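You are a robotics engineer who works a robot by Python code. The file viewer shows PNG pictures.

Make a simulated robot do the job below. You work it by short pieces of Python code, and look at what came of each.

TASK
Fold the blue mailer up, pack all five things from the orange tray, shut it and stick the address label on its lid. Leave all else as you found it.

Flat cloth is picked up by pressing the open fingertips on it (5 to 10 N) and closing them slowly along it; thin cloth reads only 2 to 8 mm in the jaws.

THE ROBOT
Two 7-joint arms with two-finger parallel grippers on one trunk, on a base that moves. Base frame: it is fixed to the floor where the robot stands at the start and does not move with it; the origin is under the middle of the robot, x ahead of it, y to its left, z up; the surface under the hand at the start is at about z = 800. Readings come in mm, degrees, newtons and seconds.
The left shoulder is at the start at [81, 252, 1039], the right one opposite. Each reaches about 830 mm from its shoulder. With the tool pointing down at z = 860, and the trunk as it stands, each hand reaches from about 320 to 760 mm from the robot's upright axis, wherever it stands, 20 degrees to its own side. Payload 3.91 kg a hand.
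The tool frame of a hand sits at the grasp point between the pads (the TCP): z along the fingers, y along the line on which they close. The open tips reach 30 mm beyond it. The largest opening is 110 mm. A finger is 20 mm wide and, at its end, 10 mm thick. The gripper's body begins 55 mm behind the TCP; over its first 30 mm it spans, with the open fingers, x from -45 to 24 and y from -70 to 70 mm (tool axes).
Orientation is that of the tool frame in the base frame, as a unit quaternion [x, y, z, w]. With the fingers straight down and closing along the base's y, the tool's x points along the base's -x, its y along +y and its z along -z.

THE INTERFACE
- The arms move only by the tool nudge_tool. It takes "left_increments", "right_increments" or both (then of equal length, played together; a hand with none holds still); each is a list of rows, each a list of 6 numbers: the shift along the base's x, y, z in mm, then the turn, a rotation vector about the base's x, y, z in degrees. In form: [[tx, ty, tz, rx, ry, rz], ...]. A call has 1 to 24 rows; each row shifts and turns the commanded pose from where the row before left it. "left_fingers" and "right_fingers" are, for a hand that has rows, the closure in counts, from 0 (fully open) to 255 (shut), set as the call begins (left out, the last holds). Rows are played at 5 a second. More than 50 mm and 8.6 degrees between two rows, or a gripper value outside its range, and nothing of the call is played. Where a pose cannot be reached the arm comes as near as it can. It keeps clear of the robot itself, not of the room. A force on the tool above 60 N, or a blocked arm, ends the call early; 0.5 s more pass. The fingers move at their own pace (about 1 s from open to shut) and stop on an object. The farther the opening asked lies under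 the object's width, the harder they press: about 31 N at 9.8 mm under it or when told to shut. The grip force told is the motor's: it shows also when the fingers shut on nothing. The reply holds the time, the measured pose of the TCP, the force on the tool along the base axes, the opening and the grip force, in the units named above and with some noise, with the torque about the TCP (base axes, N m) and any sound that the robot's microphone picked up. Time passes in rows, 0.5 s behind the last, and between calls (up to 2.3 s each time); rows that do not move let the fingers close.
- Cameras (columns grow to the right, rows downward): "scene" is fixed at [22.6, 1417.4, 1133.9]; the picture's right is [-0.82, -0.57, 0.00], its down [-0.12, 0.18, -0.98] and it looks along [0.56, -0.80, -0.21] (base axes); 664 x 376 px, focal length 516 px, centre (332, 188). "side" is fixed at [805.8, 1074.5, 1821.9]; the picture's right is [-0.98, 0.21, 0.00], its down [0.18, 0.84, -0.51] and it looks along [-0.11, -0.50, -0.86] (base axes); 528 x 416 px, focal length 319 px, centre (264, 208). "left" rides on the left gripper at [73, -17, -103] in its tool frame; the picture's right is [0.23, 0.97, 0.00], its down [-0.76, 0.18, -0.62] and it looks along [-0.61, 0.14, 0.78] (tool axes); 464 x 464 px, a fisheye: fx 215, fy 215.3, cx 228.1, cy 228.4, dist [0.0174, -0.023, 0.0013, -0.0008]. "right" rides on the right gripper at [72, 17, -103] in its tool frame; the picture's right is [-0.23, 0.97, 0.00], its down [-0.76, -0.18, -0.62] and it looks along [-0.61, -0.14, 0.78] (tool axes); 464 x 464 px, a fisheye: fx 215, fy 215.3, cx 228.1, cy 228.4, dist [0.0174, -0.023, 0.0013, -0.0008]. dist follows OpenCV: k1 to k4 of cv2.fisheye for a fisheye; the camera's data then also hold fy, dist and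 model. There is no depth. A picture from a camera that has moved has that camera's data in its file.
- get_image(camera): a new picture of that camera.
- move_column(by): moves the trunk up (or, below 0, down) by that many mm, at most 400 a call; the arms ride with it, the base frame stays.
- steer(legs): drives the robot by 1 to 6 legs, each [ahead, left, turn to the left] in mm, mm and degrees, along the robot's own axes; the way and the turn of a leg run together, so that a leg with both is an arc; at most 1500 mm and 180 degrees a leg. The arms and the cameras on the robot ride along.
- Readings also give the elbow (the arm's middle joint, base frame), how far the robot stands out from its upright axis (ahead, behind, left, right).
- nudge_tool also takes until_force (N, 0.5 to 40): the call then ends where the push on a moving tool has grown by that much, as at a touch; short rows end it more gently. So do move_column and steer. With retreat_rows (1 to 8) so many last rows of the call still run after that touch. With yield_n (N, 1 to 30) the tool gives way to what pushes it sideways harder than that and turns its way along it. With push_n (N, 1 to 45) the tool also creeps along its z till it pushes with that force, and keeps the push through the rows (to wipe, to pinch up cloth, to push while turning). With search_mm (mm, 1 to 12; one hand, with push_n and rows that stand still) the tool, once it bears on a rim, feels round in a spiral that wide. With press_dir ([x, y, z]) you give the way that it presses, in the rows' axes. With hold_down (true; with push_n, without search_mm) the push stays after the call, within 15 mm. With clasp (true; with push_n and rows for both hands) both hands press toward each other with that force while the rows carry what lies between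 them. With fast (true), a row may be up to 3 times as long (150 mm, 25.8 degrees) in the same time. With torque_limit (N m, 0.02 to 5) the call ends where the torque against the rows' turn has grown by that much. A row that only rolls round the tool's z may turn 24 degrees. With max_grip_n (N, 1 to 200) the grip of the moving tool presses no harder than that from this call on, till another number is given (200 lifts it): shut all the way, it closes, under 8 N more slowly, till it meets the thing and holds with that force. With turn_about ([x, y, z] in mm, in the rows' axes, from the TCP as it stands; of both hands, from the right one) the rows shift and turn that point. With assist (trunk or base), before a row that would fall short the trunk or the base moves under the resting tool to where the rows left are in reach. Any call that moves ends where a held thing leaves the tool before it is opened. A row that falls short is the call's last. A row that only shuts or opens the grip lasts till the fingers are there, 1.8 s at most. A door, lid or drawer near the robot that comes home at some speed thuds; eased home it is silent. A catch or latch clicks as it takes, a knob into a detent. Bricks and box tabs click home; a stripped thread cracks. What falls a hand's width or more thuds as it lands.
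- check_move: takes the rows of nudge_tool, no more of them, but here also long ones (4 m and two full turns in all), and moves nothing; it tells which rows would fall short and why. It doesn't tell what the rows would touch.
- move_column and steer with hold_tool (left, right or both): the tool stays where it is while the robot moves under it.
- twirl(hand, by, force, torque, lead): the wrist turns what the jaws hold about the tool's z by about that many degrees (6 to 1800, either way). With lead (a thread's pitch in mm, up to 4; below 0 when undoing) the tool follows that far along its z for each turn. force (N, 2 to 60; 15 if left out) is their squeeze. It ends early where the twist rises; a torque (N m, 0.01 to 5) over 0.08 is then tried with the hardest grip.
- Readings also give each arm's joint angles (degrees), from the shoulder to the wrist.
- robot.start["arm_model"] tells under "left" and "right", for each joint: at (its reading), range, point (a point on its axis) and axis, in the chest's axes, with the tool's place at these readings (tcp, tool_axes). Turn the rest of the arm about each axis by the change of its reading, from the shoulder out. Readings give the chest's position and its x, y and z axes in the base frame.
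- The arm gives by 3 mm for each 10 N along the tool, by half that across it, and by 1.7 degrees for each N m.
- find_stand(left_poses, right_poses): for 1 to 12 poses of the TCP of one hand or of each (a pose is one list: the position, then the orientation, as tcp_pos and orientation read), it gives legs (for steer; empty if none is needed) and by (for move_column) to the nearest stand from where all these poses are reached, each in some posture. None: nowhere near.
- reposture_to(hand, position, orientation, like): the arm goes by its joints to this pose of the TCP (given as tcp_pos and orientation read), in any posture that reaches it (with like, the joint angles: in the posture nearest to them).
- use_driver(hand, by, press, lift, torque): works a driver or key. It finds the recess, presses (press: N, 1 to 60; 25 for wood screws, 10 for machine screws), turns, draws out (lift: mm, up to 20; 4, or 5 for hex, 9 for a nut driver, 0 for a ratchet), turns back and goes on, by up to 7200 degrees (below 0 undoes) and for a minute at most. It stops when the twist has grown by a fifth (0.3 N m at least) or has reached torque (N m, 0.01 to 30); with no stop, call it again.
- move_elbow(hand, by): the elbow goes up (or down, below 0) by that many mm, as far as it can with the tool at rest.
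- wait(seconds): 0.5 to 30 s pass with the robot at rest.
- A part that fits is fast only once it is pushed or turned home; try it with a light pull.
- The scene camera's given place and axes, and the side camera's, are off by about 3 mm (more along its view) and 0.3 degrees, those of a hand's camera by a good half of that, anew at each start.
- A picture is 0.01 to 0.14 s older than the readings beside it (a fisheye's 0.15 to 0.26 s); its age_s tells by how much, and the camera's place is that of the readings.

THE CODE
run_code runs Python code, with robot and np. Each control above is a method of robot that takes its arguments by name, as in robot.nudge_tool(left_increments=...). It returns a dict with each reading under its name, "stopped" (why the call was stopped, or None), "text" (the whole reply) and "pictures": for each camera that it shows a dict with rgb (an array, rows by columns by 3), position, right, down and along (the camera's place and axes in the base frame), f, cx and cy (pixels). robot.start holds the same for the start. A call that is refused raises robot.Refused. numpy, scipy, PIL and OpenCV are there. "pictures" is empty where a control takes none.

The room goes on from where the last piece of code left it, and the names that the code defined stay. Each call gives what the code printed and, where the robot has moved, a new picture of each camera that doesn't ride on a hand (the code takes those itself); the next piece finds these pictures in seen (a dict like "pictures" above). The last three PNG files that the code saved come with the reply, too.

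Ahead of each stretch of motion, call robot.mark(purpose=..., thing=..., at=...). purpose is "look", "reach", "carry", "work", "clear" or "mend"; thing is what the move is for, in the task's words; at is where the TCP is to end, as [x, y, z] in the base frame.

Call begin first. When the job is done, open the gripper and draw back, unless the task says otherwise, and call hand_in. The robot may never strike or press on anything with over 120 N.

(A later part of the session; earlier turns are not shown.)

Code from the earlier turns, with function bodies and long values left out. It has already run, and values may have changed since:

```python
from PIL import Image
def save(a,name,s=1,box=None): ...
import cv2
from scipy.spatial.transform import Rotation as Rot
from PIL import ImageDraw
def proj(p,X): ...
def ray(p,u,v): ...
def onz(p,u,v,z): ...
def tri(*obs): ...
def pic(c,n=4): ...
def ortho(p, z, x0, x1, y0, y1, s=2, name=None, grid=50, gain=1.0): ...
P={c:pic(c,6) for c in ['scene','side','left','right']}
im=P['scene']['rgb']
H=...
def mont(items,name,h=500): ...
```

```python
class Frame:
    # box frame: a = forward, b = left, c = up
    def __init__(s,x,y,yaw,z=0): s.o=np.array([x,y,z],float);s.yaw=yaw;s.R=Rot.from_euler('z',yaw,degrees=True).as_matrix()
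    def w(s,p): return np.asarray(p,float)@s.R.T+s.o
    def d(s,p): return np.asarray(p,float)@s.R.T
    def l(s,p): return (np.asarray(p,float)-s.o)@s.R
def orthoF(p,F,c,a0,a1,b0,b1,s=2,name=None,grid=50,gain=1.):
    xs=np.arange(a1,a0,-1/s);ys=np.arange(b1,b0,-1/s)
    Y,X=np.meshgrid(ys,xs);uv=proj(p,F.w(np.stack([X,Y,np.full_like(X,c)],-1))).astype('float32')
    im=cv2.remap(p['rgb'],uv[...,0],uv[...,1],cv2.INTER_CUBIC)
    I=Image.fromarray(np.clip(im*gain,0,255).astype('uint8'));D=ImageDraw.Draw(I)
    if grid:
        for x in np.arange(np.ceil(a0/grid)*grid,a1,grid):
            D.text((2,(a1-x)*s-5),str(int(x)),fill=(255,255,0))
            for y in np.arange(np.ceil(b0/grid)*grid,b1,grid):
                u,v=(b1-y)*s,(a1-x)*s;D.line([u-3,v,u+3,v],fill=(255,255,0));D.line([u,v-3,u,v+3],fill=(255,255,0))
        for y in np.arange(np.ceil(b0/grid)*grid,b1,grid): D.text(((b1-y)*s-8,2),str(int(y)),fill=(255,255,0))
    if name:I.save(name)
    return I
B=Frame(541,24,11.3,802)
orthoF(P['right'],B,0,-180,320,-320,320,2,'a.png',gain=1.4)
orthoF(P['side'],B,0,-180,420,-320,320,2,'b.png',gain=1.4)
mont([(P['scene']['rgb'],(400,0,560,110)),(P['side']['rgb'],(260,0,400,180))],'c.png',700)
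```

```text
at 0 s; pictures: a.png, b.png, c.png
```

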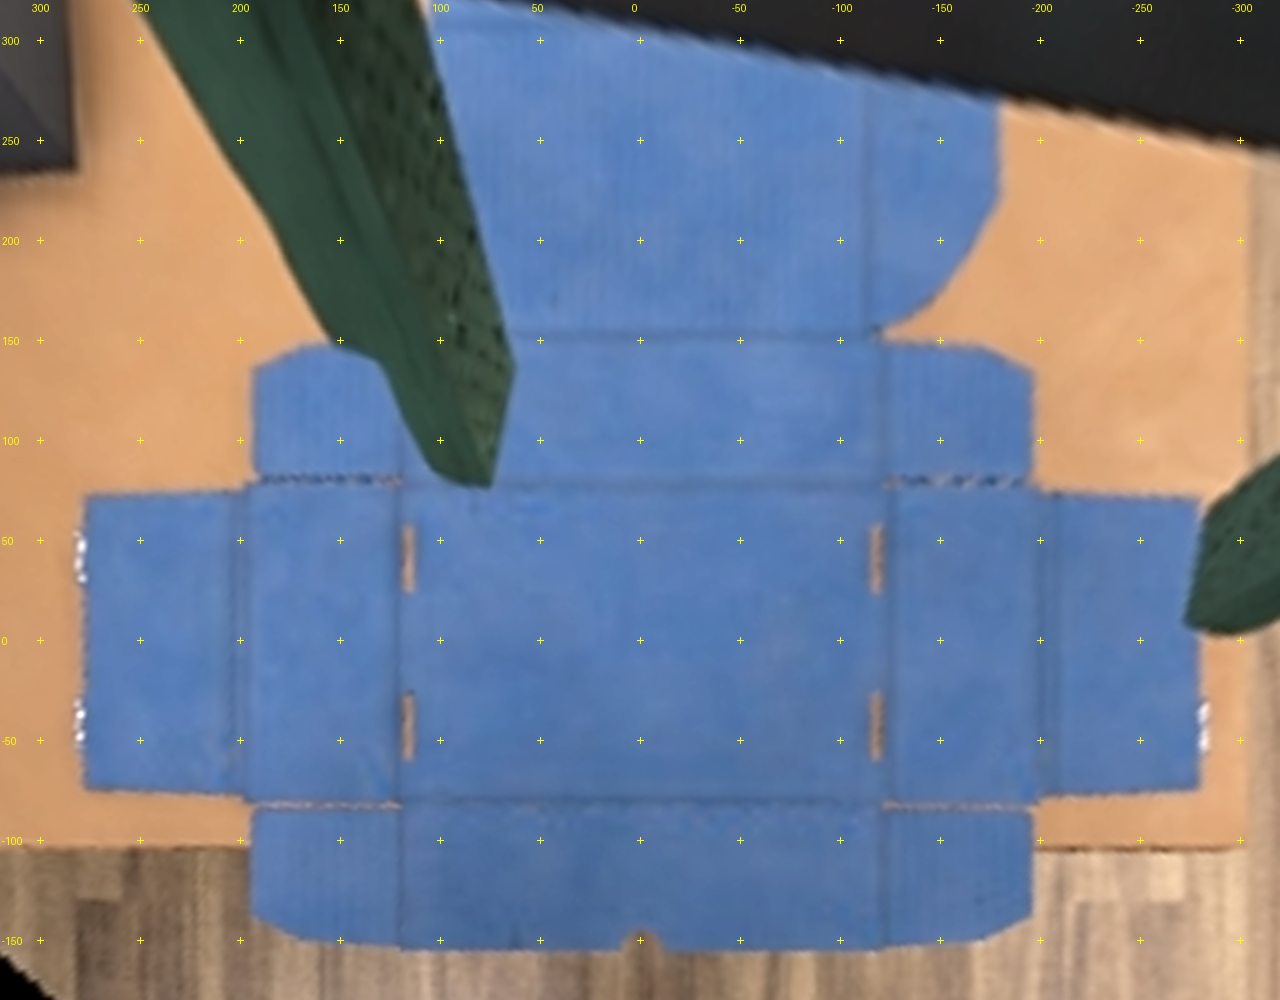

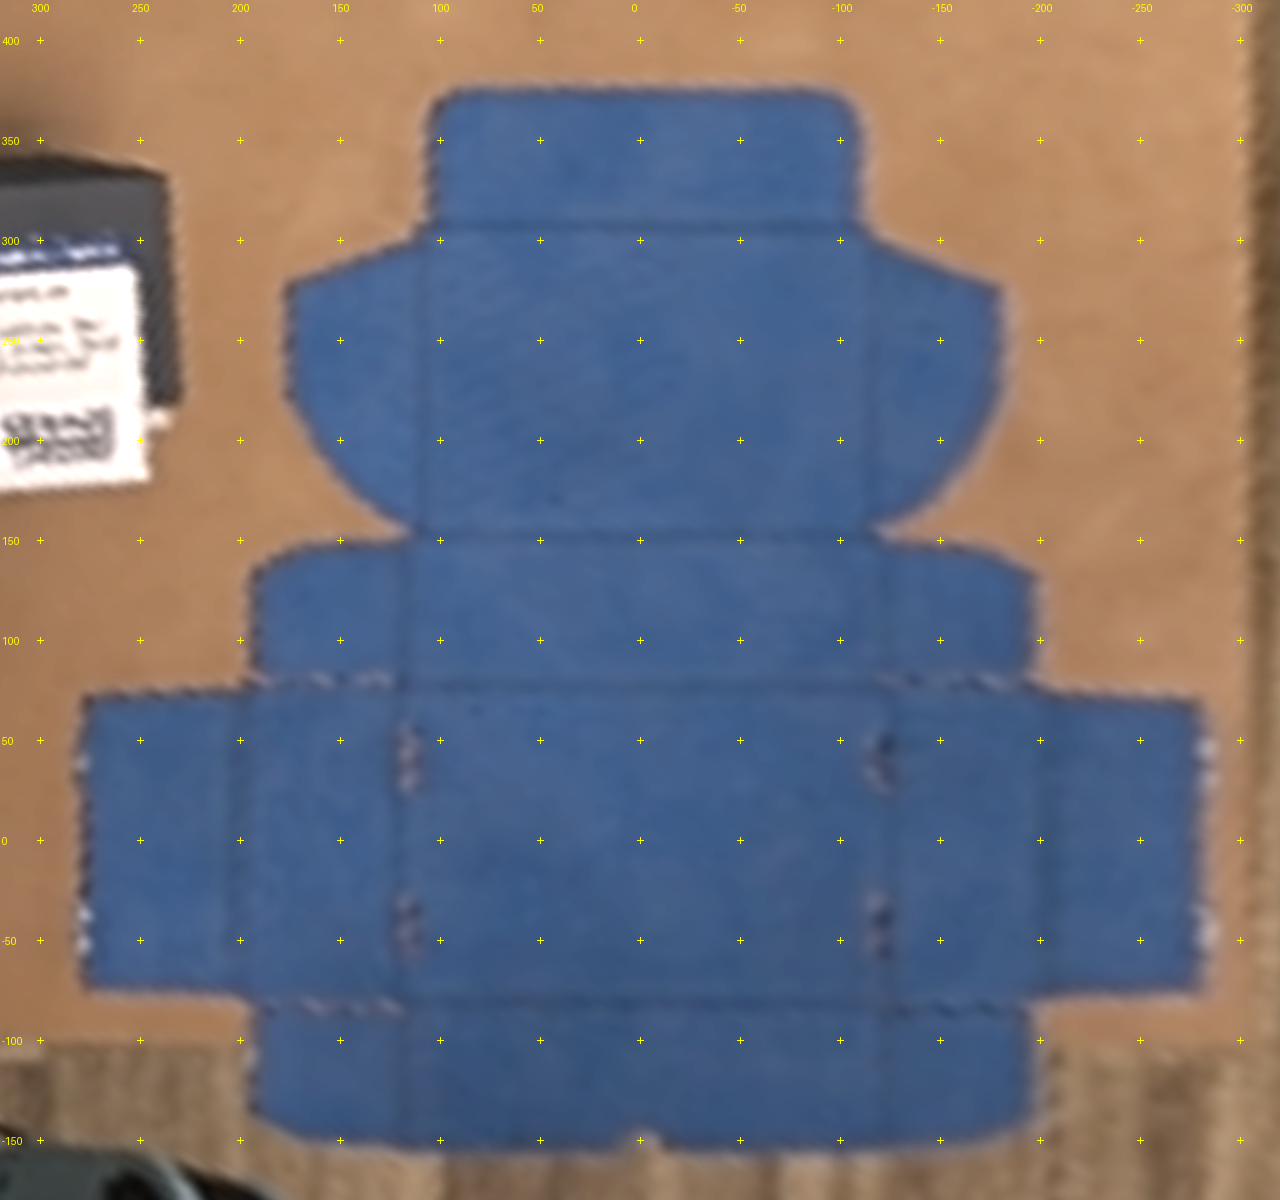

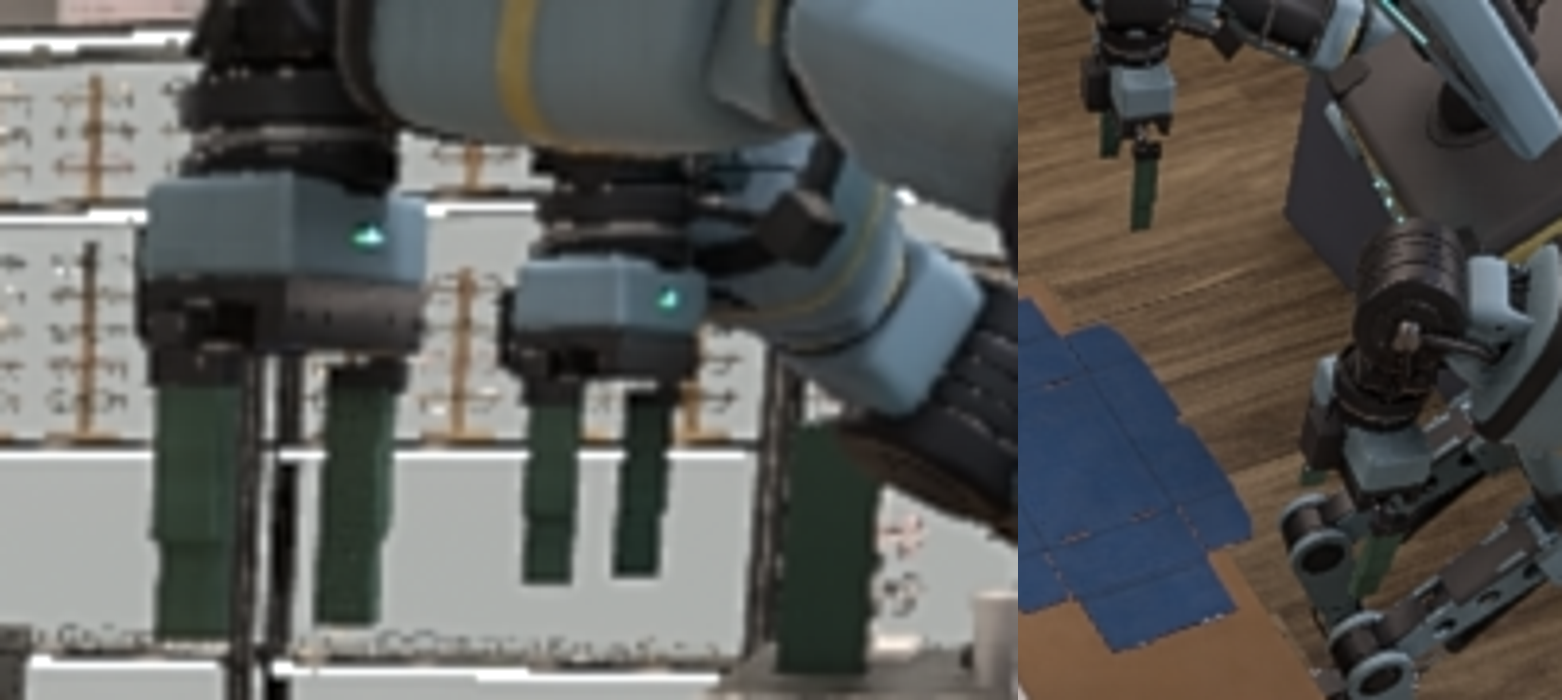

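```python
from scipy.optimize import least_squares
AM=robot.start['arm_model']
S=dict(robot.start)   # latest state
def chest(st=None):
    st=st or S
    return np.array(st['chest position']),np.array(st['chest axes']).T
def fk_c(h,q,allp=False):
    m=AM[h];R=np.eye(3);t=np.zeros(3);pts=[]
    for i in range(7):
        ax=np.array(m['axis'][i]);ax=ax/np.linalg.norm(ax);p=np.array(m['point'][i])
        pts.append(R@p+t)
        Ri=Rot.from_rotvec(ax*np.radians(q[i]-m['at'][i])).as_matrix()
        t=R@(p-Ri@p)+t;R=R@Ri
    P_=R@np.array(m['tcp'])+t;RR=R@np.array(m['tool_axes']).T
    return (P_,RR,np.array(pts)) if allp else (P_,RR)
def fk(h,q,ch=None):
    c,Rc=ch or chest();p,R,pts=fk_c(h,q,True);return c+Rc@p,Rc@R,c+pts@Rc.T
for h in['left','right']:
    p,R,pts=fk(h,S[h+'_joint angles']);print(p.round(1),R.round(2),pts.round(0))
def ik(h,p,R,q0,ch=None,w=0.02):
    ch=ch or chest();rg=np.array(AM[h]['range']);q0=np.clip(q0,rg[:,0]+1,rg[:,1]-1)
    def f(q):
        P_,RR,_=fk(h,q,ch)
        return np.r_[P_-p,3*np.degrees(Rot.from_matrix(RR@R.T).as_rotvec()),w*(q-q0)]
    s=least_squares(f,q0,bounds=(rg[:,0]+.5,rg[:,1]-.5),max_nfev=60)
    return s.x,np.linalg.norm(s.fun[:6])
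save(P['side']['rgb'],'a.png',4,(270,0,528,240))
save(P['scene']['rgb'],'b.png',3,(400,0,664,376))
print(robot.start['text'][:300])
```

```text
[ 427.   445.6 1114.4] [[-1. -0.  0.]
 [-0.  1.  0.]
 [-0.  0. -1.]] [[  81.  182. 1038.]
 [  81.  252. 1038.]
 [  92.  339. 1087.]
 [ 146.  532. 1209.]
 [ 240.  521. 1250.]
 [ 427.  446. 1304.]
 [ 427.  446. 1249.]]
[ 480.   -29.1 1115.4] [[-1.  0.  0.]
 [ 0.  1. -0.]
 [-0. -0. -1.]] [[  81. -182. 1038.]
 [  81. -252. 1038.]
 [ 172. -271. 1073.]
 [ 387. -289. 1166.]
 [ 435. -213. 1217.]
 [ 480.  -29. 1305.]
 [ 480.  -29. 1250.]]
clock: 0.0
left_tcp_pos: [427.6, 445.0, 1114.6]
left_orientation: [-0.001, 1.0, 0.0, 0.0]
left_contact_force: [0.2, 0.8, -0.1]
left_moment: [0.02, -0.03, 0.0]
left_width: 109.9
left_grasp_force: 0.1
left_joint angles: [20.4, 120.0, 35.4, 94.9, 121.9, -105.0, 22.1]
left_elbow: [148.6, 530.3, 1211.3]
at 0 s; pictures: a.png, b.png
```

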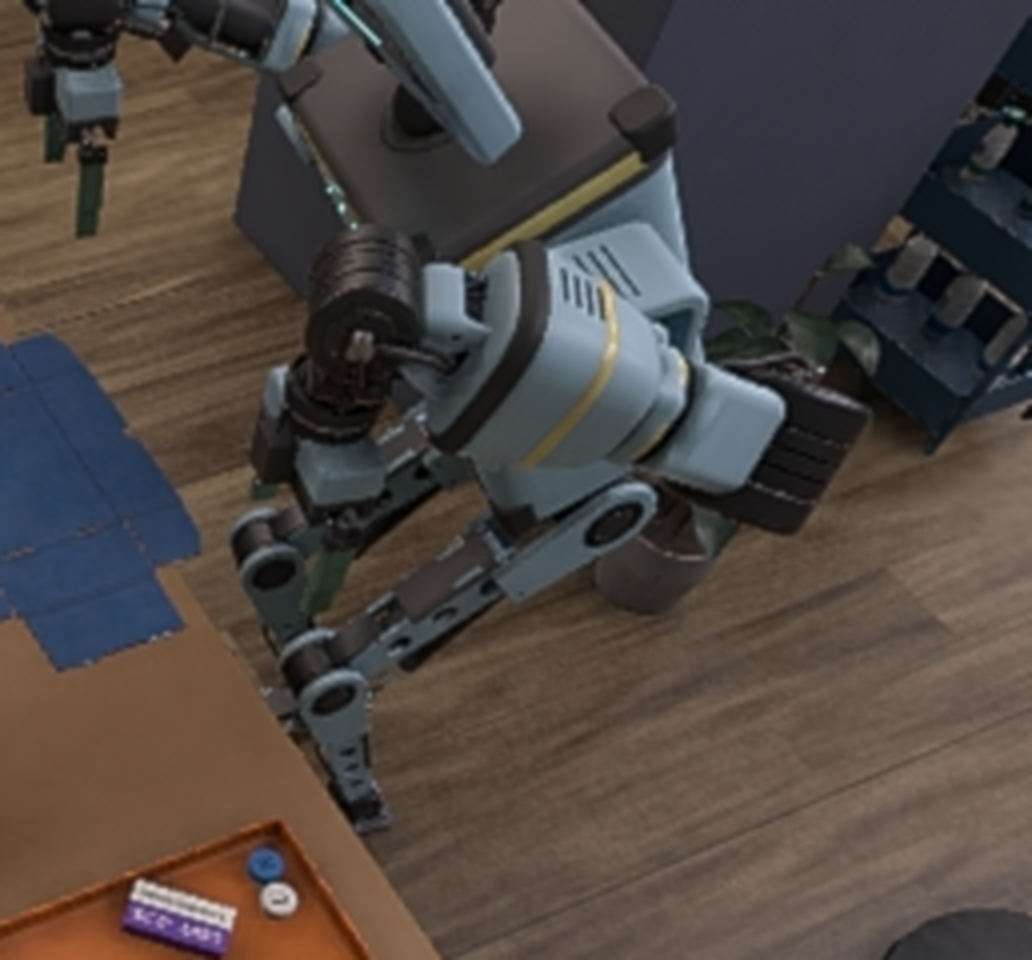

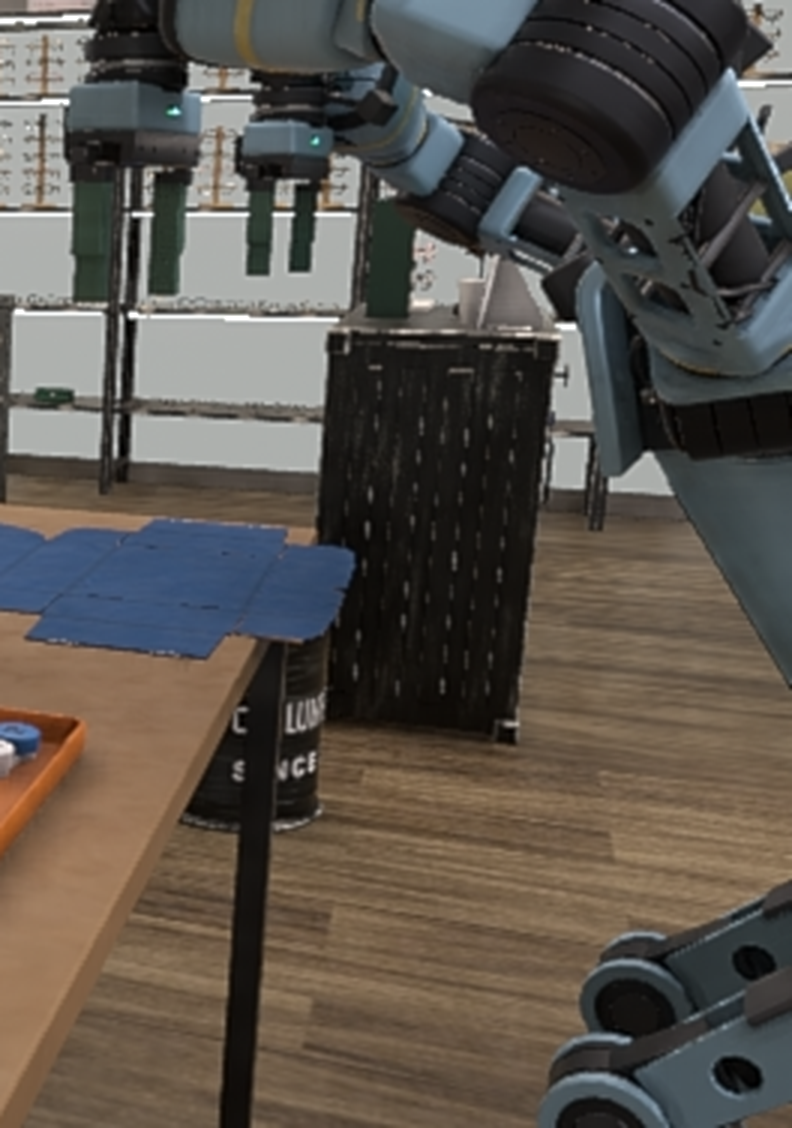

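```python
def unit(v): v=np.array(v,float);return v/np.linalg.norm(v)
def ori(z,x):
    z=unit(z);x=np.array(x,float);x=unit(x-z*(x@z));return np.stack([x,np.cross(z,x),z],1)
sd=lambda a:np.sin(np.radians(a));cd=lambda a:np.cos(np.radians(a))
def fork(sgn,th,psi,r=58,tipb=-160,side=-1,a0=78.5):
    er=np.array([sgn*cd(th),0,sd(th)]);bb=np.array([0,-side,0.])
    z=bb*cd(psi)-er*sd(psi);R=ori(z,er)
    tip=np.array([sgn*a0,tipb,0])+r*er
    return tip-30*z,R
def tipP(tip,z,x):
    R=ori(z,x);return np.array(tip,float)-30*R[:,2],R
def simchest(F,a,b,yaw=0,dz=0):
    c,Rc=np.array([65.8,-1.7,1049.4+dz]),np.array(robot.start['chest axes']).T
    Rz=Rot.from_euler('z',F.yaw+yaw,degrees=True).as_matrix();o=F.w([a,b,0]);o[2]=0
    return o+Rz@c,Rz@Rc
def test(h,F,poses,ch,q=None,pr=True):
    q=np.array(S[h+'_joint angles'] if q is None else q,float)
    for n,(p,R) in poses:
        q,e=ik(h,F.w(p),F.R@R,q,ch)
        if pr: print(n,'err %.1f'%e,q.round(0),'elbow',F.l(fk(h,q,ch)[2][3]).round(0))
    return q
o=B.w([-50,-150,0]);B2=Frame(o[0],o[1],11.3,802)
ch=simchest(B2,-470,-20)
seq=[('s',tipP([50,-150,200],[0,.3,-1],[-1,0,0])),('s2',tipP([100,-220,100],[0,1,-1],[-1,0,1])),('s3',tipP([120,-220,50],[0,1,-.3],[0,0,1]))]
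seq+=[('back%d'%t,fork(1,t,t/4)) for t in(60,30,0,30,60,90,120)]
seq+=[('front%d'%t,fork(-1,t,t/4)) for t in(60,30,0,30,60,90,120)]
test('right',B2,seq,ch)
seq=[('s',tipP([50,195,200],[.3,0,-1],[-1,0,0]))]+[('hold',tipP([a,b,0],[sd(t),0,-cd(t)],[-1,0,0])) for a,b,t in[(50,195,40),(0,45,40),(0,45,20),(0,45,8)]]
test('left',B2,seq,ch)
```

```text
s err 0.0 [ 129.   35.  -67.   96.  -75.  101. -115.] elbow [-103. -444.  275.]
s2 err 0.0 [ 108.   52.  -63.   89.  -64.   78. -110.] elbow [-165. -518.  186.]
s3 err 0.0 [ 93.  50. -61.  75. -37.  70. -85.] elbow [-178. -510.  128.]
back60 err 0.0 [ 96.  44. -68.  73. -32.  71. -58.] elbow [-151. -483.  127.]
back30 err 0.0 [ 94.  38. -70.  60. -22.  76. -39.] elbow [-138. -455.  108.]
back0 err 0.0 [ 91.  38. -73.  60. -14.  70. -17.] elbow [-147. -457.   95.]
back30 err 0.0 [ 94.  38. -70.  60. -22.  76. -39.] elbow [-138. -456.  109.]
back60 err 0.0 [ 96.  43. -67.  73. -32.  71. -58.] elbow [-151. -483.  126.]
back90 err 0.0 [ 95.  53. -65.  93. -46.  58. -72.] elbow [-186. -522.  139.]
back120 err 0.0 [ 90.  63. -65. 114. -64.  37. -82.] elbow [-234. -558.  149.]
front60 err 0.0 [  65.   80.  -57.  135.  -29.   28. -122.] elbow [-333. -598.  176.]
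front30 err 0.0 [  39.   76.  -40.  131.  -19.   33. -171.] elbow [-356. -591.  138.]
front0 err 0.0 [  18.   40.   -5.  123.  -56.   66. -171.] elbow [-425. -487.  -18.]
front30 err 0.0 [  17.   51.   -5.  131.  -54.   51. -138.] elbow [-421. -532.   27.]
front60 err 0.0 [ 29.  65. -14. 135. -56.  41. -98.] elbow [-370. -573.   90.]
front90 err 0.0 [ 54.  63. -27. 128. -62.  54. -56.] elbow [-307. -565.   93.]
front120 err 0.0 [ 71.  53. -39. 111. -57.  74. -32.] elbow [-238. -529.   82.]
s err 0.0 [  2. 143.  46. 111. 117. -67.  55.] elbow [-224.  414.  462.]
hold err 0.0 [-33. 133.  49. 134.  40. -64. 103.] elbow [-157.  459.  315.]
hold err 25.9 [-65. 146.  85. 136.  38. -90. 101.] elbow [-98. 389. 187.]
hold err 24.1 [-62. 146.  90. 126.  64. -85.  92.] elbow [-95. 389. 207.]
hold err 27.6 [-60. 146.  90. 119.  78. -82.  85.] elbow [-94. 389. 219.]
at 0 s; pictures: none, as the robot has not moved
```

```python
def ikg(h,p,R,ch=None,n=25,seed=0):
    rg=np.array(AM[h]['range']);mid=rg.mean(1);half=(rg[:,1]-rg[:,0])/2;rs=np.random.RandomState(seed);out=[];ch=ch or chest()
    def f(q):
        P_,RR,_=fk(h,q,ch)
        return np.r_[P_-p,3*np.degrees(Rot.from_matrix(RR@R.T).as_rotvec()),0.5*((q-mid)/half)**3]
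    for i in range(n):
        s=least_squares(f,mid+half*rs.uniform(-.7,.7,7),bounds=(rg[:,0]+.5,rg[:,1]-.5),max_nfev=80)
        if np.linalg.norm(s.fun[:6])<1 and not any(np.abs(s.x-o[1]).max()<15 for o in out): out.append((np.abs((s.x-mid)/half).max(),s.x))
    return sorted(out,key=lambda t:t[0])
p,R=tipP([0,45,0],[sd(40),0,-cd(40)],[-1,0,0])
for m,q in ikg('left',B2.w(p),B2.R@R,ch,12): print(round(m,2),q.round(0),B2.l(fk('left',q,ch)[2][3]).round(0))
q=ikg('left',B2.w(p),B2.R@R,ch,12)[0][1]
seq=[('hold',tipP([a,b,c],[sd(t),0,-cd(t)],[-1,0,0])) for a,b,c,t in[(0,45,0,8),(0,45,0,40),(50,195,0,40),(50,195,60,40)]]
test('left',B2,seq,ch,q)
o=B2.w([-470,-20,0]);print(o)
```

```text
0.83 [ 141.   17. -120.  132.   49.  -80.  124.] [-73. 304. 321.]
0.83 [ 128.   23. -108.  132. -135.   91.  -66.] [-70. 334. 251.]
0.88 [ 112.   26.  -93.  132.   38. -101.  102.] [-82. 348. 171.]
0.89 [ 110.   26.  -91.  132. -144.  103.  -80.] [-84. 348. 160.]
0.99 [  48.   -7.  -37.  132.  -22. -113.   23.] [-282.  172.  -75.]
hold err 0.0 [ 135.   24. -106.  113.   87.  -76.   89.] elbow [-77. 342. 290.]
hold err 0.0 [ 132.   22. -111.  132.   46.  -88.  117.] elbow [-70. 328. 270.]
hold err 0.0 [ 137.   52. -120.  134.   40.  -70.   96.] elbow [-164.  476.  274.]
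hold err 0.0 [ 145.   53. -116.  136.   52.  -72.   91.] elbow [-178.  482.  304.]
[  64.39122208 -244.59648696  802.        ]
at 0 s; pictures: none, as the robot has not moved
```

```python
from scipy.spatial.transform import Slerp, RotationSpline
from scipy.interpolate import PchipInterpolator, CubicSpline
LOG=[]
def upd(r,pr=True):
    for k,v in r.items():
        if k not in('pictures',): S[k]=v
    LOG.append(r['text'])
    if pr: rep(r)
    return r
def pose(h): return np.array(S[h+'_tcp_pos'],float),Rot.from_quat(S[h+'_orientation']).as_matrix()
def tip(h,F=None):
    p,R=pose(h);t=p+30*R[:,2];return (F or BX).l(t)
def rep(r):
    print('t',r.get('clock'),'stopped',r.get('stopped'))
    for h in['left','right']:
        if h+'_tcp_pos' in r:
            p,R=pose(h);print(' ',h,'tip',tip(h).round(1),'z',(BX.R.T@R[:,2]).round(2),'F',(BX.R.T@np.array(S[h+'_contact_force'])).round(1),'M',(BX.R.T@np.array(S[h+'_moment'])).round(2),'w',S[h+'_width'],'g',S[h+'_grasp_force'],'q',np.round(S[h+'_joint angles']).astype(int).tolist())
    known=('clock','left_','right_','trunk travel','robot x','stands out','chest ')
    for l in r['text'].split('\n'):
        if l.strip() and not l.startswith(known): print('  >',l)
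def W(pr,F=None):
    F=F or BX;return F.w(pr[0]),F.R@pr[1]
def path(h,wps,start=None,F=None):
    P_=[start or pose(h)]+[W(w,F) for w in wps];return P_
def seglen(P_,step,ang):
    return np.array([max(np.linalg.norm(b[0]-a[0])/step,np.degrees(Rot.from_matrix(b[1]@a[1].T).magnitude())/ang,1e-3) for a,b in zip(P_,P_[1:])])
def sample(P_,L,n,ease=True,smooth=True):
    t=np.r_[0,np.cumsum(L)];u=np.arange(n+1)/n
    if ease and n>=4:
        v=np.ones(n);v[0]=v[-1]=.55;u=np.r_[0,np.cumsum(v)]/v.sum()
    u=np.clip(u*t[-1],0,t[-1]);X=np.array([p[0] for p in P_])
    pos=PchipInterpolator(t,X)(u) if smooth and len(P_)>2 else np.stack([np.interp(u,t,X[:,i]) for i in range(3)],1)
    rr=Slerp(t,Rot.from_matrix([p[1] for p in P_]))(u)
    return pos,rr
def rows_of(pos,rr):
    return [[float(x) for x in np.r_[pos[i+1]-pos[i],np.degrees((rr[i+1]*rr[i].inv()).as_rotvec())]] for i in range(len(pos)-1)]
def plan(left=None,right=None,step=38,ang=7.5,F=None,ease=True,smooth=True,n=None):
    PP={h:path(h,w,F=F) for h,w in(('left',left),('right',right)) if w}
    LL={h:seglen(PP[h],step,ang) for h in PP}
    N=n or max(1,int(np.ceil(max(L.sum() for L in LL.values())+(0.9 if ease else 0))))
    while True:
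        out={h:rows_of(*sample(PP[h],LL[h],N,ease,smooth)) for h in PP}
        if all(np.linalg.norm(r[:3])<49.5 and np.linalg.norm(r[3:])<8.5 for h in out for r in out[h]): return out
        N+=1
def cnt(w): return int(round(np.clip(255*(1-w/110),0,255)))
def go(left=None,right=None,lw=None,rw=None,step=38,ang=7.5,F=None,ease=True,smooth=True,n=None,still=0,check=True,dry=False,pr=True,**kw):
    out=plan(left,right,step,ang,F,ease,smooth,n)
    for h in out: out[h]+=[[0.]*6]*still
    N=len(next(iter(out.values())))
    if check or dry:
        if N<=24: a={h+'_increments':out[h] for h in out}
        else:
            k=int(np.ceil(N/24));a={}
            for h in out:
                rr=[]
                for i in range(0,N,k):
                    ch_=out[h][i:i+k];R=Rot.identity()
                    for r in ch_: R=Rot.from_rotvec(np.radians(r[3:]))*R
                    rr.append([float(x) for x in np.r_[np.sum([r[:3] for r in ch_],0),np.degrees(R.as_rotvec())]])
                a[h+'_increments']=rr
        c=robot.check_move(**a);global CK;CK=c
        if dry: print(N,'rows',c['text']);return c
        if not ckok(c): print('NOT MOVED',N,c['text']);raise RuntimeError('check failed')
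    m=int(np.ceil(N/24));sz=int(np.ceil(N/m))
    for i in range(0,N,sz):
        a={h+'_increments':out[h][i:i+sz] for h in out}
        if lw is not None:a['left_fingers']=cnt(lw)
        if rw is not None:a['right_fingers']=cnt(rw)
        r=upd(robot.nudge_tool(**a,**kw),pr=False)
        if r['stopped']: break
    if pr or r['stopped']: rep(r)
    return r
def mark(p,t,at,F=None): robot.mark(purpose=p,thing=t,at=[float(x) for x in (F or BX).w(at)])
def quat(R): return [float(x) for x in Rot.from_matrix(R).as_quat()]
BX=B
c=robot.check_move(left_increments=[[0,0,-20,0,0,0]]);print({k:v for k,v in c.items()})
c=robot.check_move(left_increments=[[600,0,-20,0,0,0]]);print({k:v for k,v in c.items()})
hp=tipP([0,45,70],[sd(40),0,-cd(40)],[-1,0,0])
mark('reach','blue mailer',hp[0])
upd(robot.steer(legs=[[22,-253,11.3]]))
print(S['robot x, y, heading'],S['chest position'])
```

```text
{'stopped': None, 'text': 'every row is in reach', 'every row is in reach': '', 'pictures': {}}
{'stopped': None, 'text': 'left hand would fall short: row 1 (row 1: joint 2, 6 at its end (1 is at the shoulder); short by 402.0 mm and 0.0 degrees; no clear posture reaches the last pose from here; it does with the base 450.0 mm ahead and 0.0 to the left; with assist the robot looks for a place from which the rows are in reach)', 'left hand would fall short': 'row 1 (row 1: joint 2, 6 at its end (1 is at the shoulder); short by 402.0 mm and 0.0 degrees; no clear posture reaches the last pose from here; it does with the base 450.0 mm ahead and 0.0 to the left; with assist the robot looks for a place from which the rows are in reach)', 'pictures': {}}
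t 3.0 stopped None
  left tip [-107.5  271.6  282. ] z [-0. -0. -1.] F [ 0.4  0.2 -0.3] M [-0.01 -0.01  0.  ] w 109.9 g 0.1 q [20, 120, 35, 95, 122, -105, 22]
  right tip [ -57.7 -202.7  284. ] z [ 0.  0. -1.] F [-0.3  0.6  0.5] M [0.03 0.   0.03] w 109.7 g 0.0 q [145, 11, -71, 80, -72, 115, -104]
[46.8, -247.8, 10.6] [109.4, -236.2, 1049.0]
at 3 s; pictures: scene, side
```

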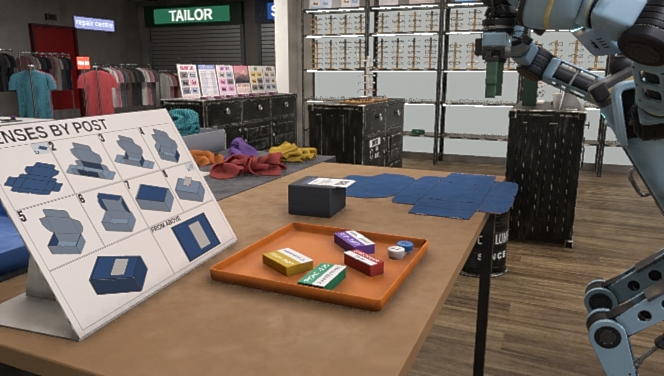

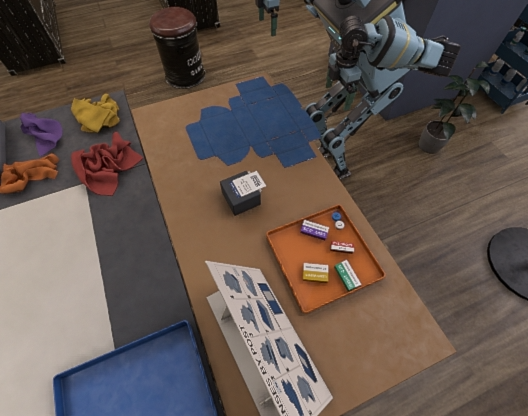

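```python
def ckok(c): return 'every row is in reach' in c['text'] and 'fall short' not in c['text']
P1={c:pic(c,6) for c in['left','right']}
p,R=W(hp)
q,e=ik('left',p,R,[132,45,-110,132,45,-75,95]);print(q.round(0),e)
upd(robot.reposture_to(hand='left',position=[float(x) for x in p],orientation=quat(R),like=[float(x) for x in q]))
P2={c:pic(c,6) for c in['left','right']}
orthoF(P1['right'],B,0,-180,320,-330,320,1.6,'a.png',gain=1.4)
orthoF(P2['left'],B,0,-180,400,-330,320,1.6,'b.png',gain=1.4)
save(P2['left']['rgb'],'c.png',2)
```

```text
[ 139.   54. -107.  132.   53.  -74.   86.] 0.003906730476833549
t 8.1 stopped None
  left tip [ 0.2 45.1 70.1] z [ 0.64 -0.   -0.77] F [-0.7 -0.5 -0.2] M [-0.02  0.05 -0.01] w 109.9 g 0.2 q [135, 55, -102, 132, 53, -76, 84]
  right tip [ -57.6 -203.2  284.2] z [ 0.  0. -1.] F [-0.2  1.1  0.1] M [-0.05 -0.   -0.01] w 109.7 g 0.1 q [145, 11, -71, 80, -72, 115, -104]
at 8 s; pictures: scene, side, a.png, b.png, c.png
```

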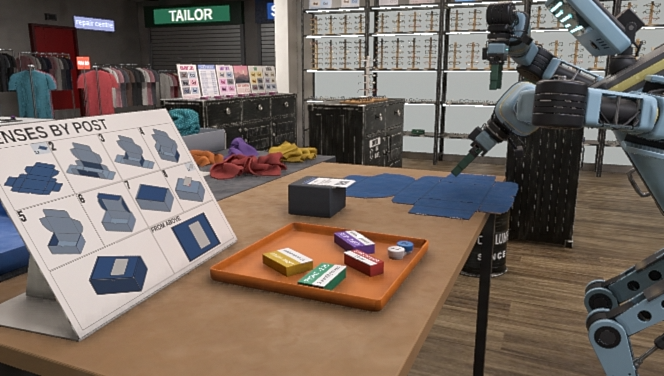

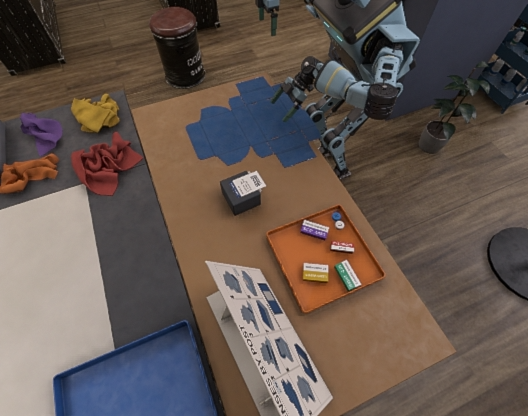

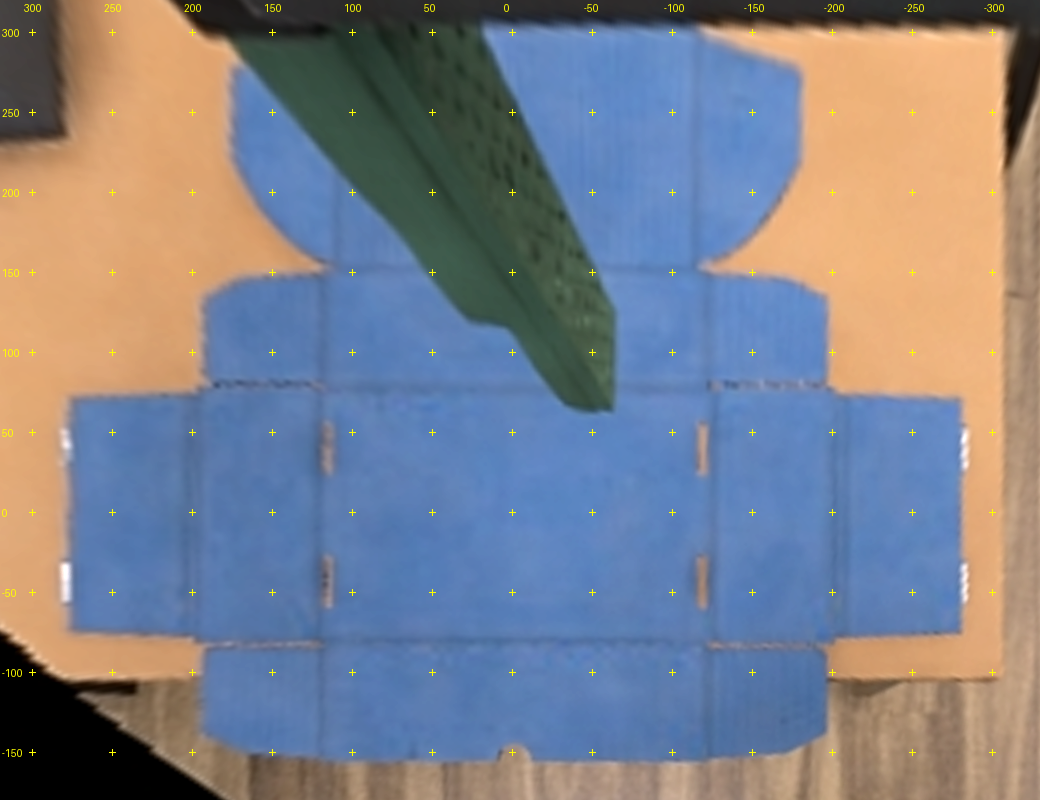

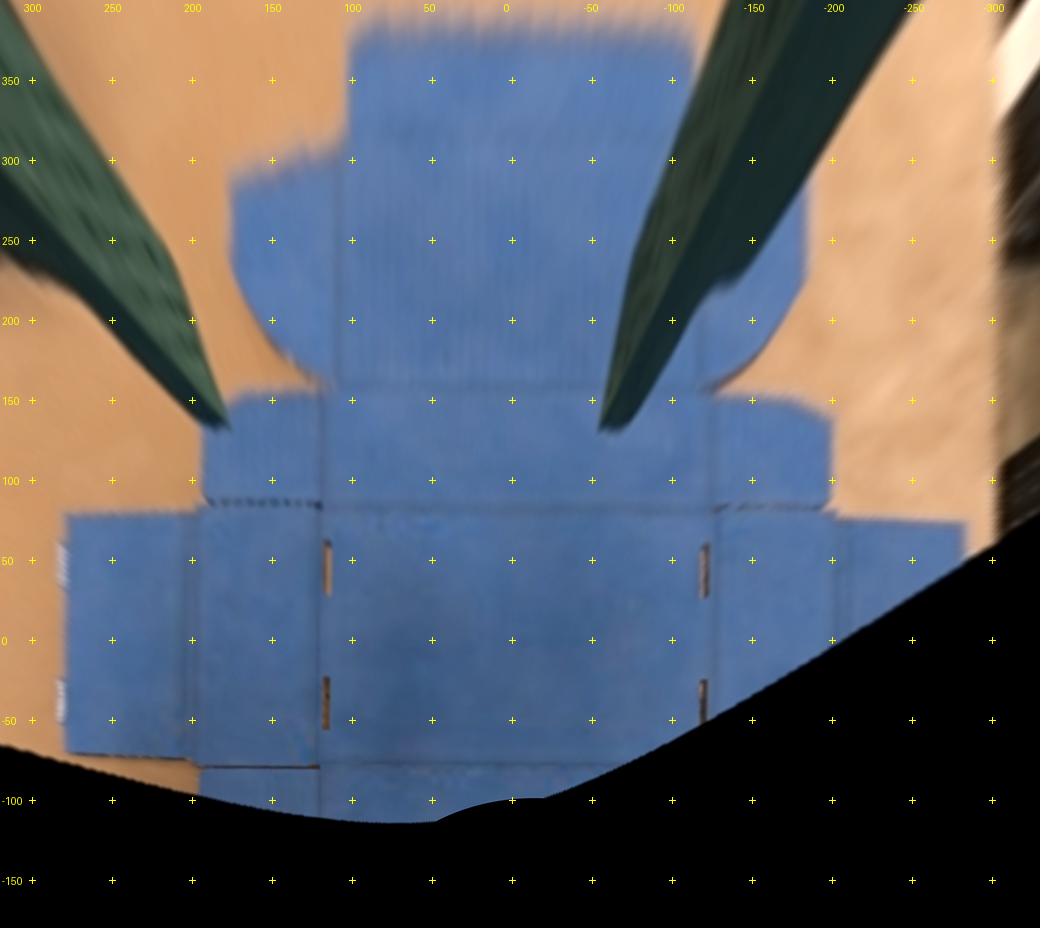

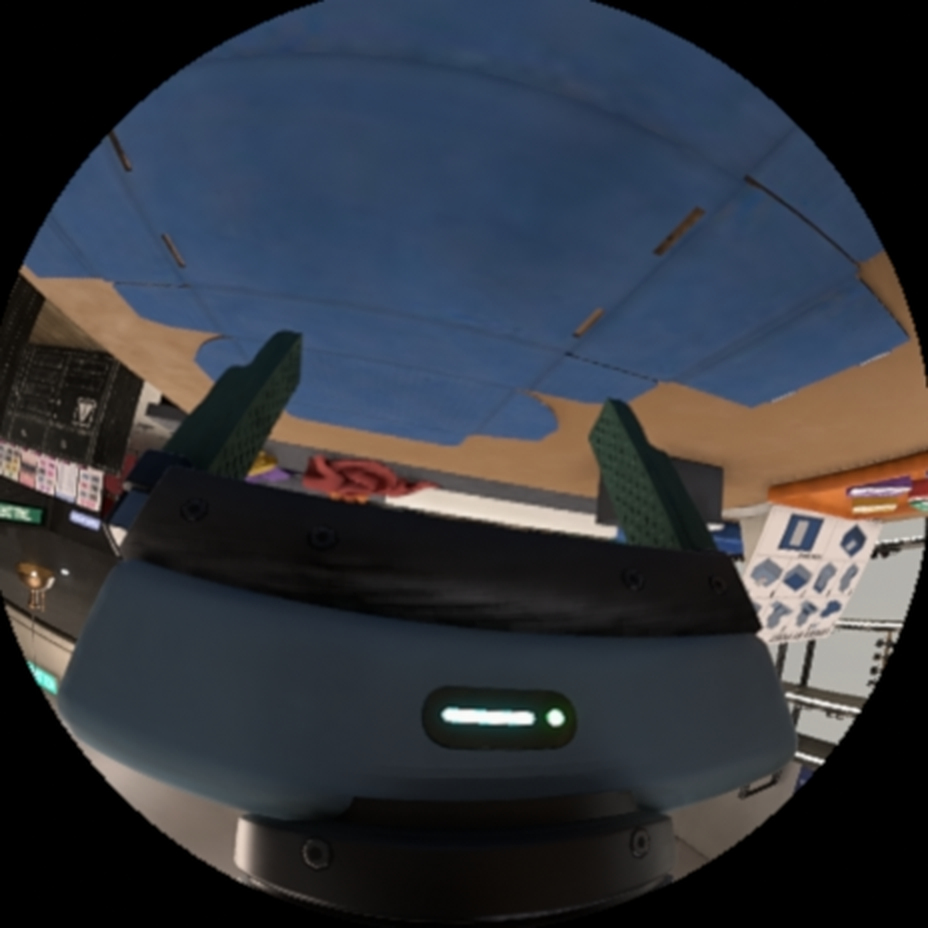

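```python
Z40=[sd(40),0,-cd(40)];CAMR=[-1,0,0]
t=tipP([0,45,8],Z40,CAMR);mark('reach','blue mailer',t[0])
go(left=[tipP([0,45,15],Z40,CAMR)],lw=100,step=25)
go(left=[tipP([0,45,0],Z40,CAMR)],step=1.5,ease=False,until_force=6)
```

```text
t 9.2 stopped None
  left tip [-1.2 44.4 12.2] z [ 0.64 -0.   -0.77] F [ 0.2 -0.4 -0.5] M [ 0.01 -0.01  0.  ] w 100.0 g 0.1 q [127, 54, -106, 131, 42, -74, 88]
  right tip [ -57.3 -203.3  283.5] z [ 0.  0. -1.] F [-0.1  0.6 -0.2] M [ 0.02 -0.    0.  ] w 109.7 g 0.0 q [144, 11, -71, 80, -72, 115, -104]
  > left joints allow a turn about the tool's z of: [280.0, -180.0]
t 11.4 stopped stopped in row 8 (left hand): the force on the tool changed by as much as was asked; the commanded pose now lies on the row's line, as far along as the tool got
  left tip [ 1.  44.6  7.2] z [ 0.65  0.   -0.76] F [-0.1 -0.1  1. ] M [-0.03 -0.   -0.03] w 100.0 g 0.1 q [126, 54, -106, 130, 41, -74, 89]
  right tip [ -59.2 -203.3  283. ] z [ 0.  0. -1.] F [0.  0.2 0.3] M [0.   0.02 0.02] w 109.7 g 0.0 q [144, 11, -71, 80, -72, 115, -104]
  > left joints allow a turn about the tool's z of: [280.0, -180.0]
  > stopped in row 8 (left hand): the force on the tool changed by as much as was asked; the commanded pose now lies on the row's line, as far along as the tool got
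at 11 s; pictures: scene, side
```

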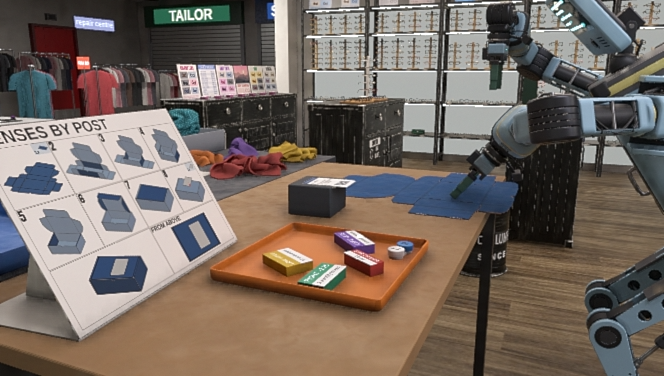

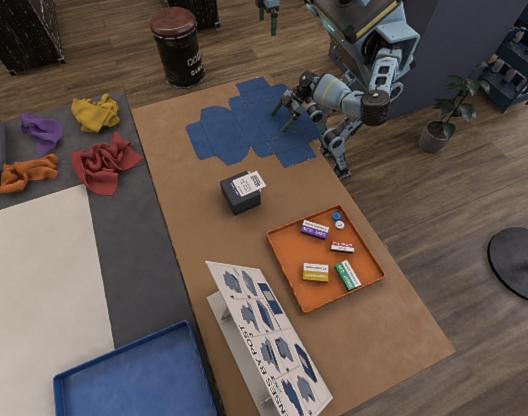

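```python
t0=tip('left');t=tipP(t0+[-50,-155,0],Z40,CAMR);mark('work','blue mailer',t[0])
out=plan(left=[t],step=16)
rows=[[0.]*6]*3+out['left']
print(robot.check_move(left_increments=rows)['text'])
r=upd(robot.nudge_tool(left_increments=rows,push_n=9,press_dir=[0,0,-1],hold_down=True))
P3={c:pic(c,6) for c in['left','right','side']}
orthoF(P3['right'],B,0.8,-250,320,-480,200,1.6,'a.png',gain=1.4)
orthoF(P3['side'],B,0.8,-250,400,-480,200,1.6,'b.png',gain=1.4)
```

```text
every row is in reach
t 14.8 stopped None
  left tip [ -48.1 -107.8    6.6] z [ 0.65  0.01 -0.76] F [1.4 3.9 8.3] M [ 0.15 -0.13  0.06] w 100.0 g 0.3 q [120, 25, -99, 128, 42, -95, 106]
  right tip [ -59.6 -203.   283.3] z [ 0.  0. -1.] F [-0.5  0.3  0.3] M [-0.   -0.01 -0.03] w 109.7 g 0.1 q [144, 11, -71, 80, -72, 115, -104]
  > left joints allow a turn about the tool's z of: [230.0, -110.0]
at 15 s; pictures: scene, side, a.png, b.png
```

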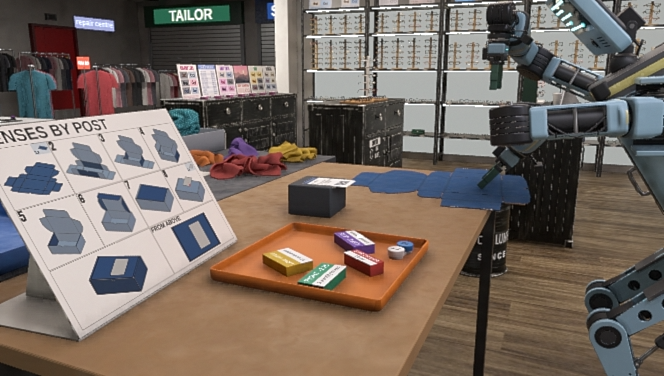

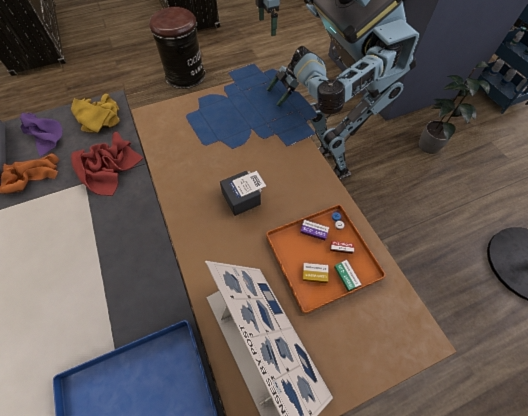

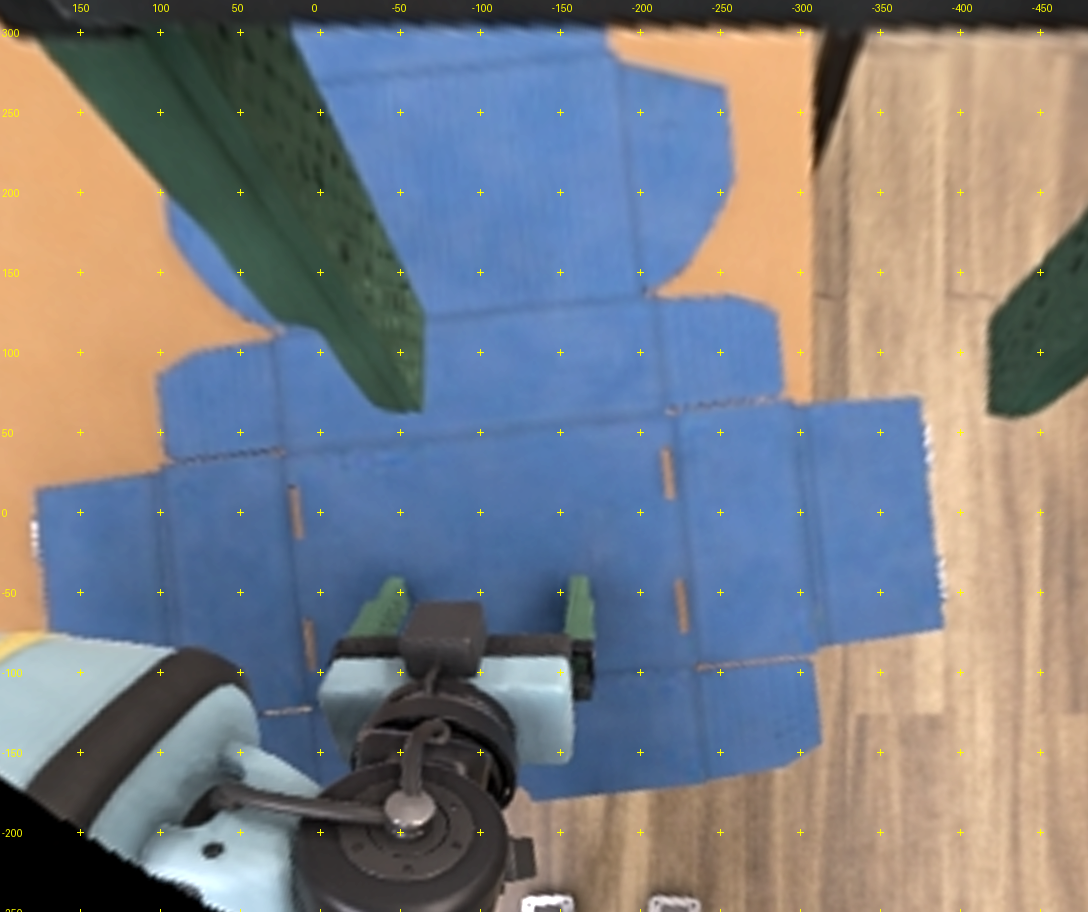

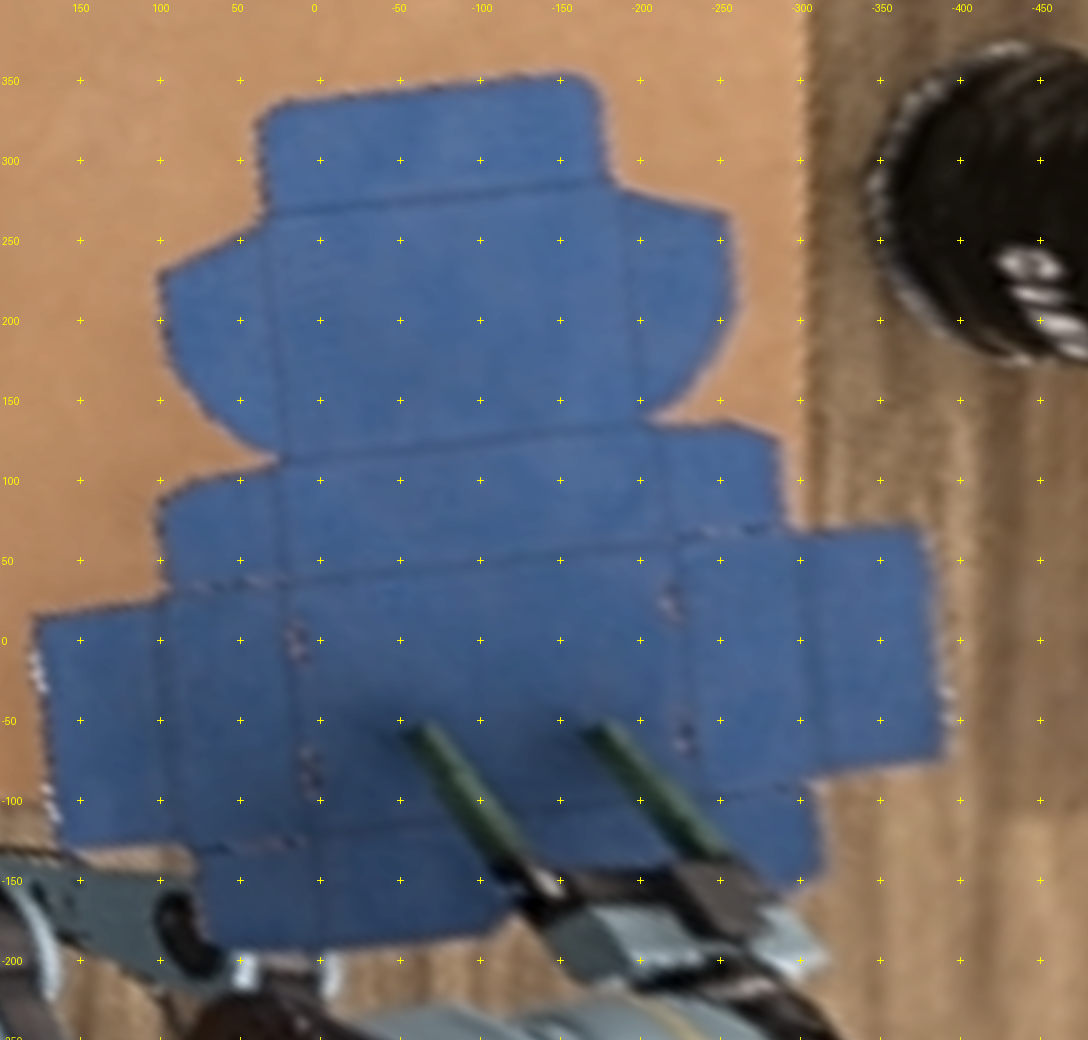

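```python
t0=tip('left');t=tipP(t0+[-5,-66,0],Z40,CAMR);mark('work','blue mailer',t[0])
out=plan(left=[t],step=10)
rows=[[0.]*6]*3+out['left']
print(robot.check_move(left_increments=rows)['text'])
r=upd(robot.nudge_tool(left_increments=rows,push_n=16,press_dir=[0,0,-1],hold_down=True))
P3={c:pic(c,6) for c in['left','right','side']}
orthoF(P3['right'],B,0.8,-250,320,-480,200,1.6,'a.png',gain=1.4)
```

```text
every row is in reach
t 17.4 stopped None
  left tip [ -54.4 -173.     7.1] z [ 0.64 -0.   -0.77] F [-0.4  7.4 17.6] M [ 0.26 -0.21  0.05] w 100.4 g 0.8 q [117, 14, -97, 121, 43, -98, 106]
  right tip [ -60.3 -202.6  283.5] z [-0. -0. -1.] F [0.3 0.1 0.2] M [ 0.01 -0.02  0.01] w 109.7 g 0.0 q [144, 11, -71, 80, -72, 115, -104]
  > left joints allow a turn about the tool's z of: [240.0, -100.0]
at 17 s; pictures: scene, side, a.png
```

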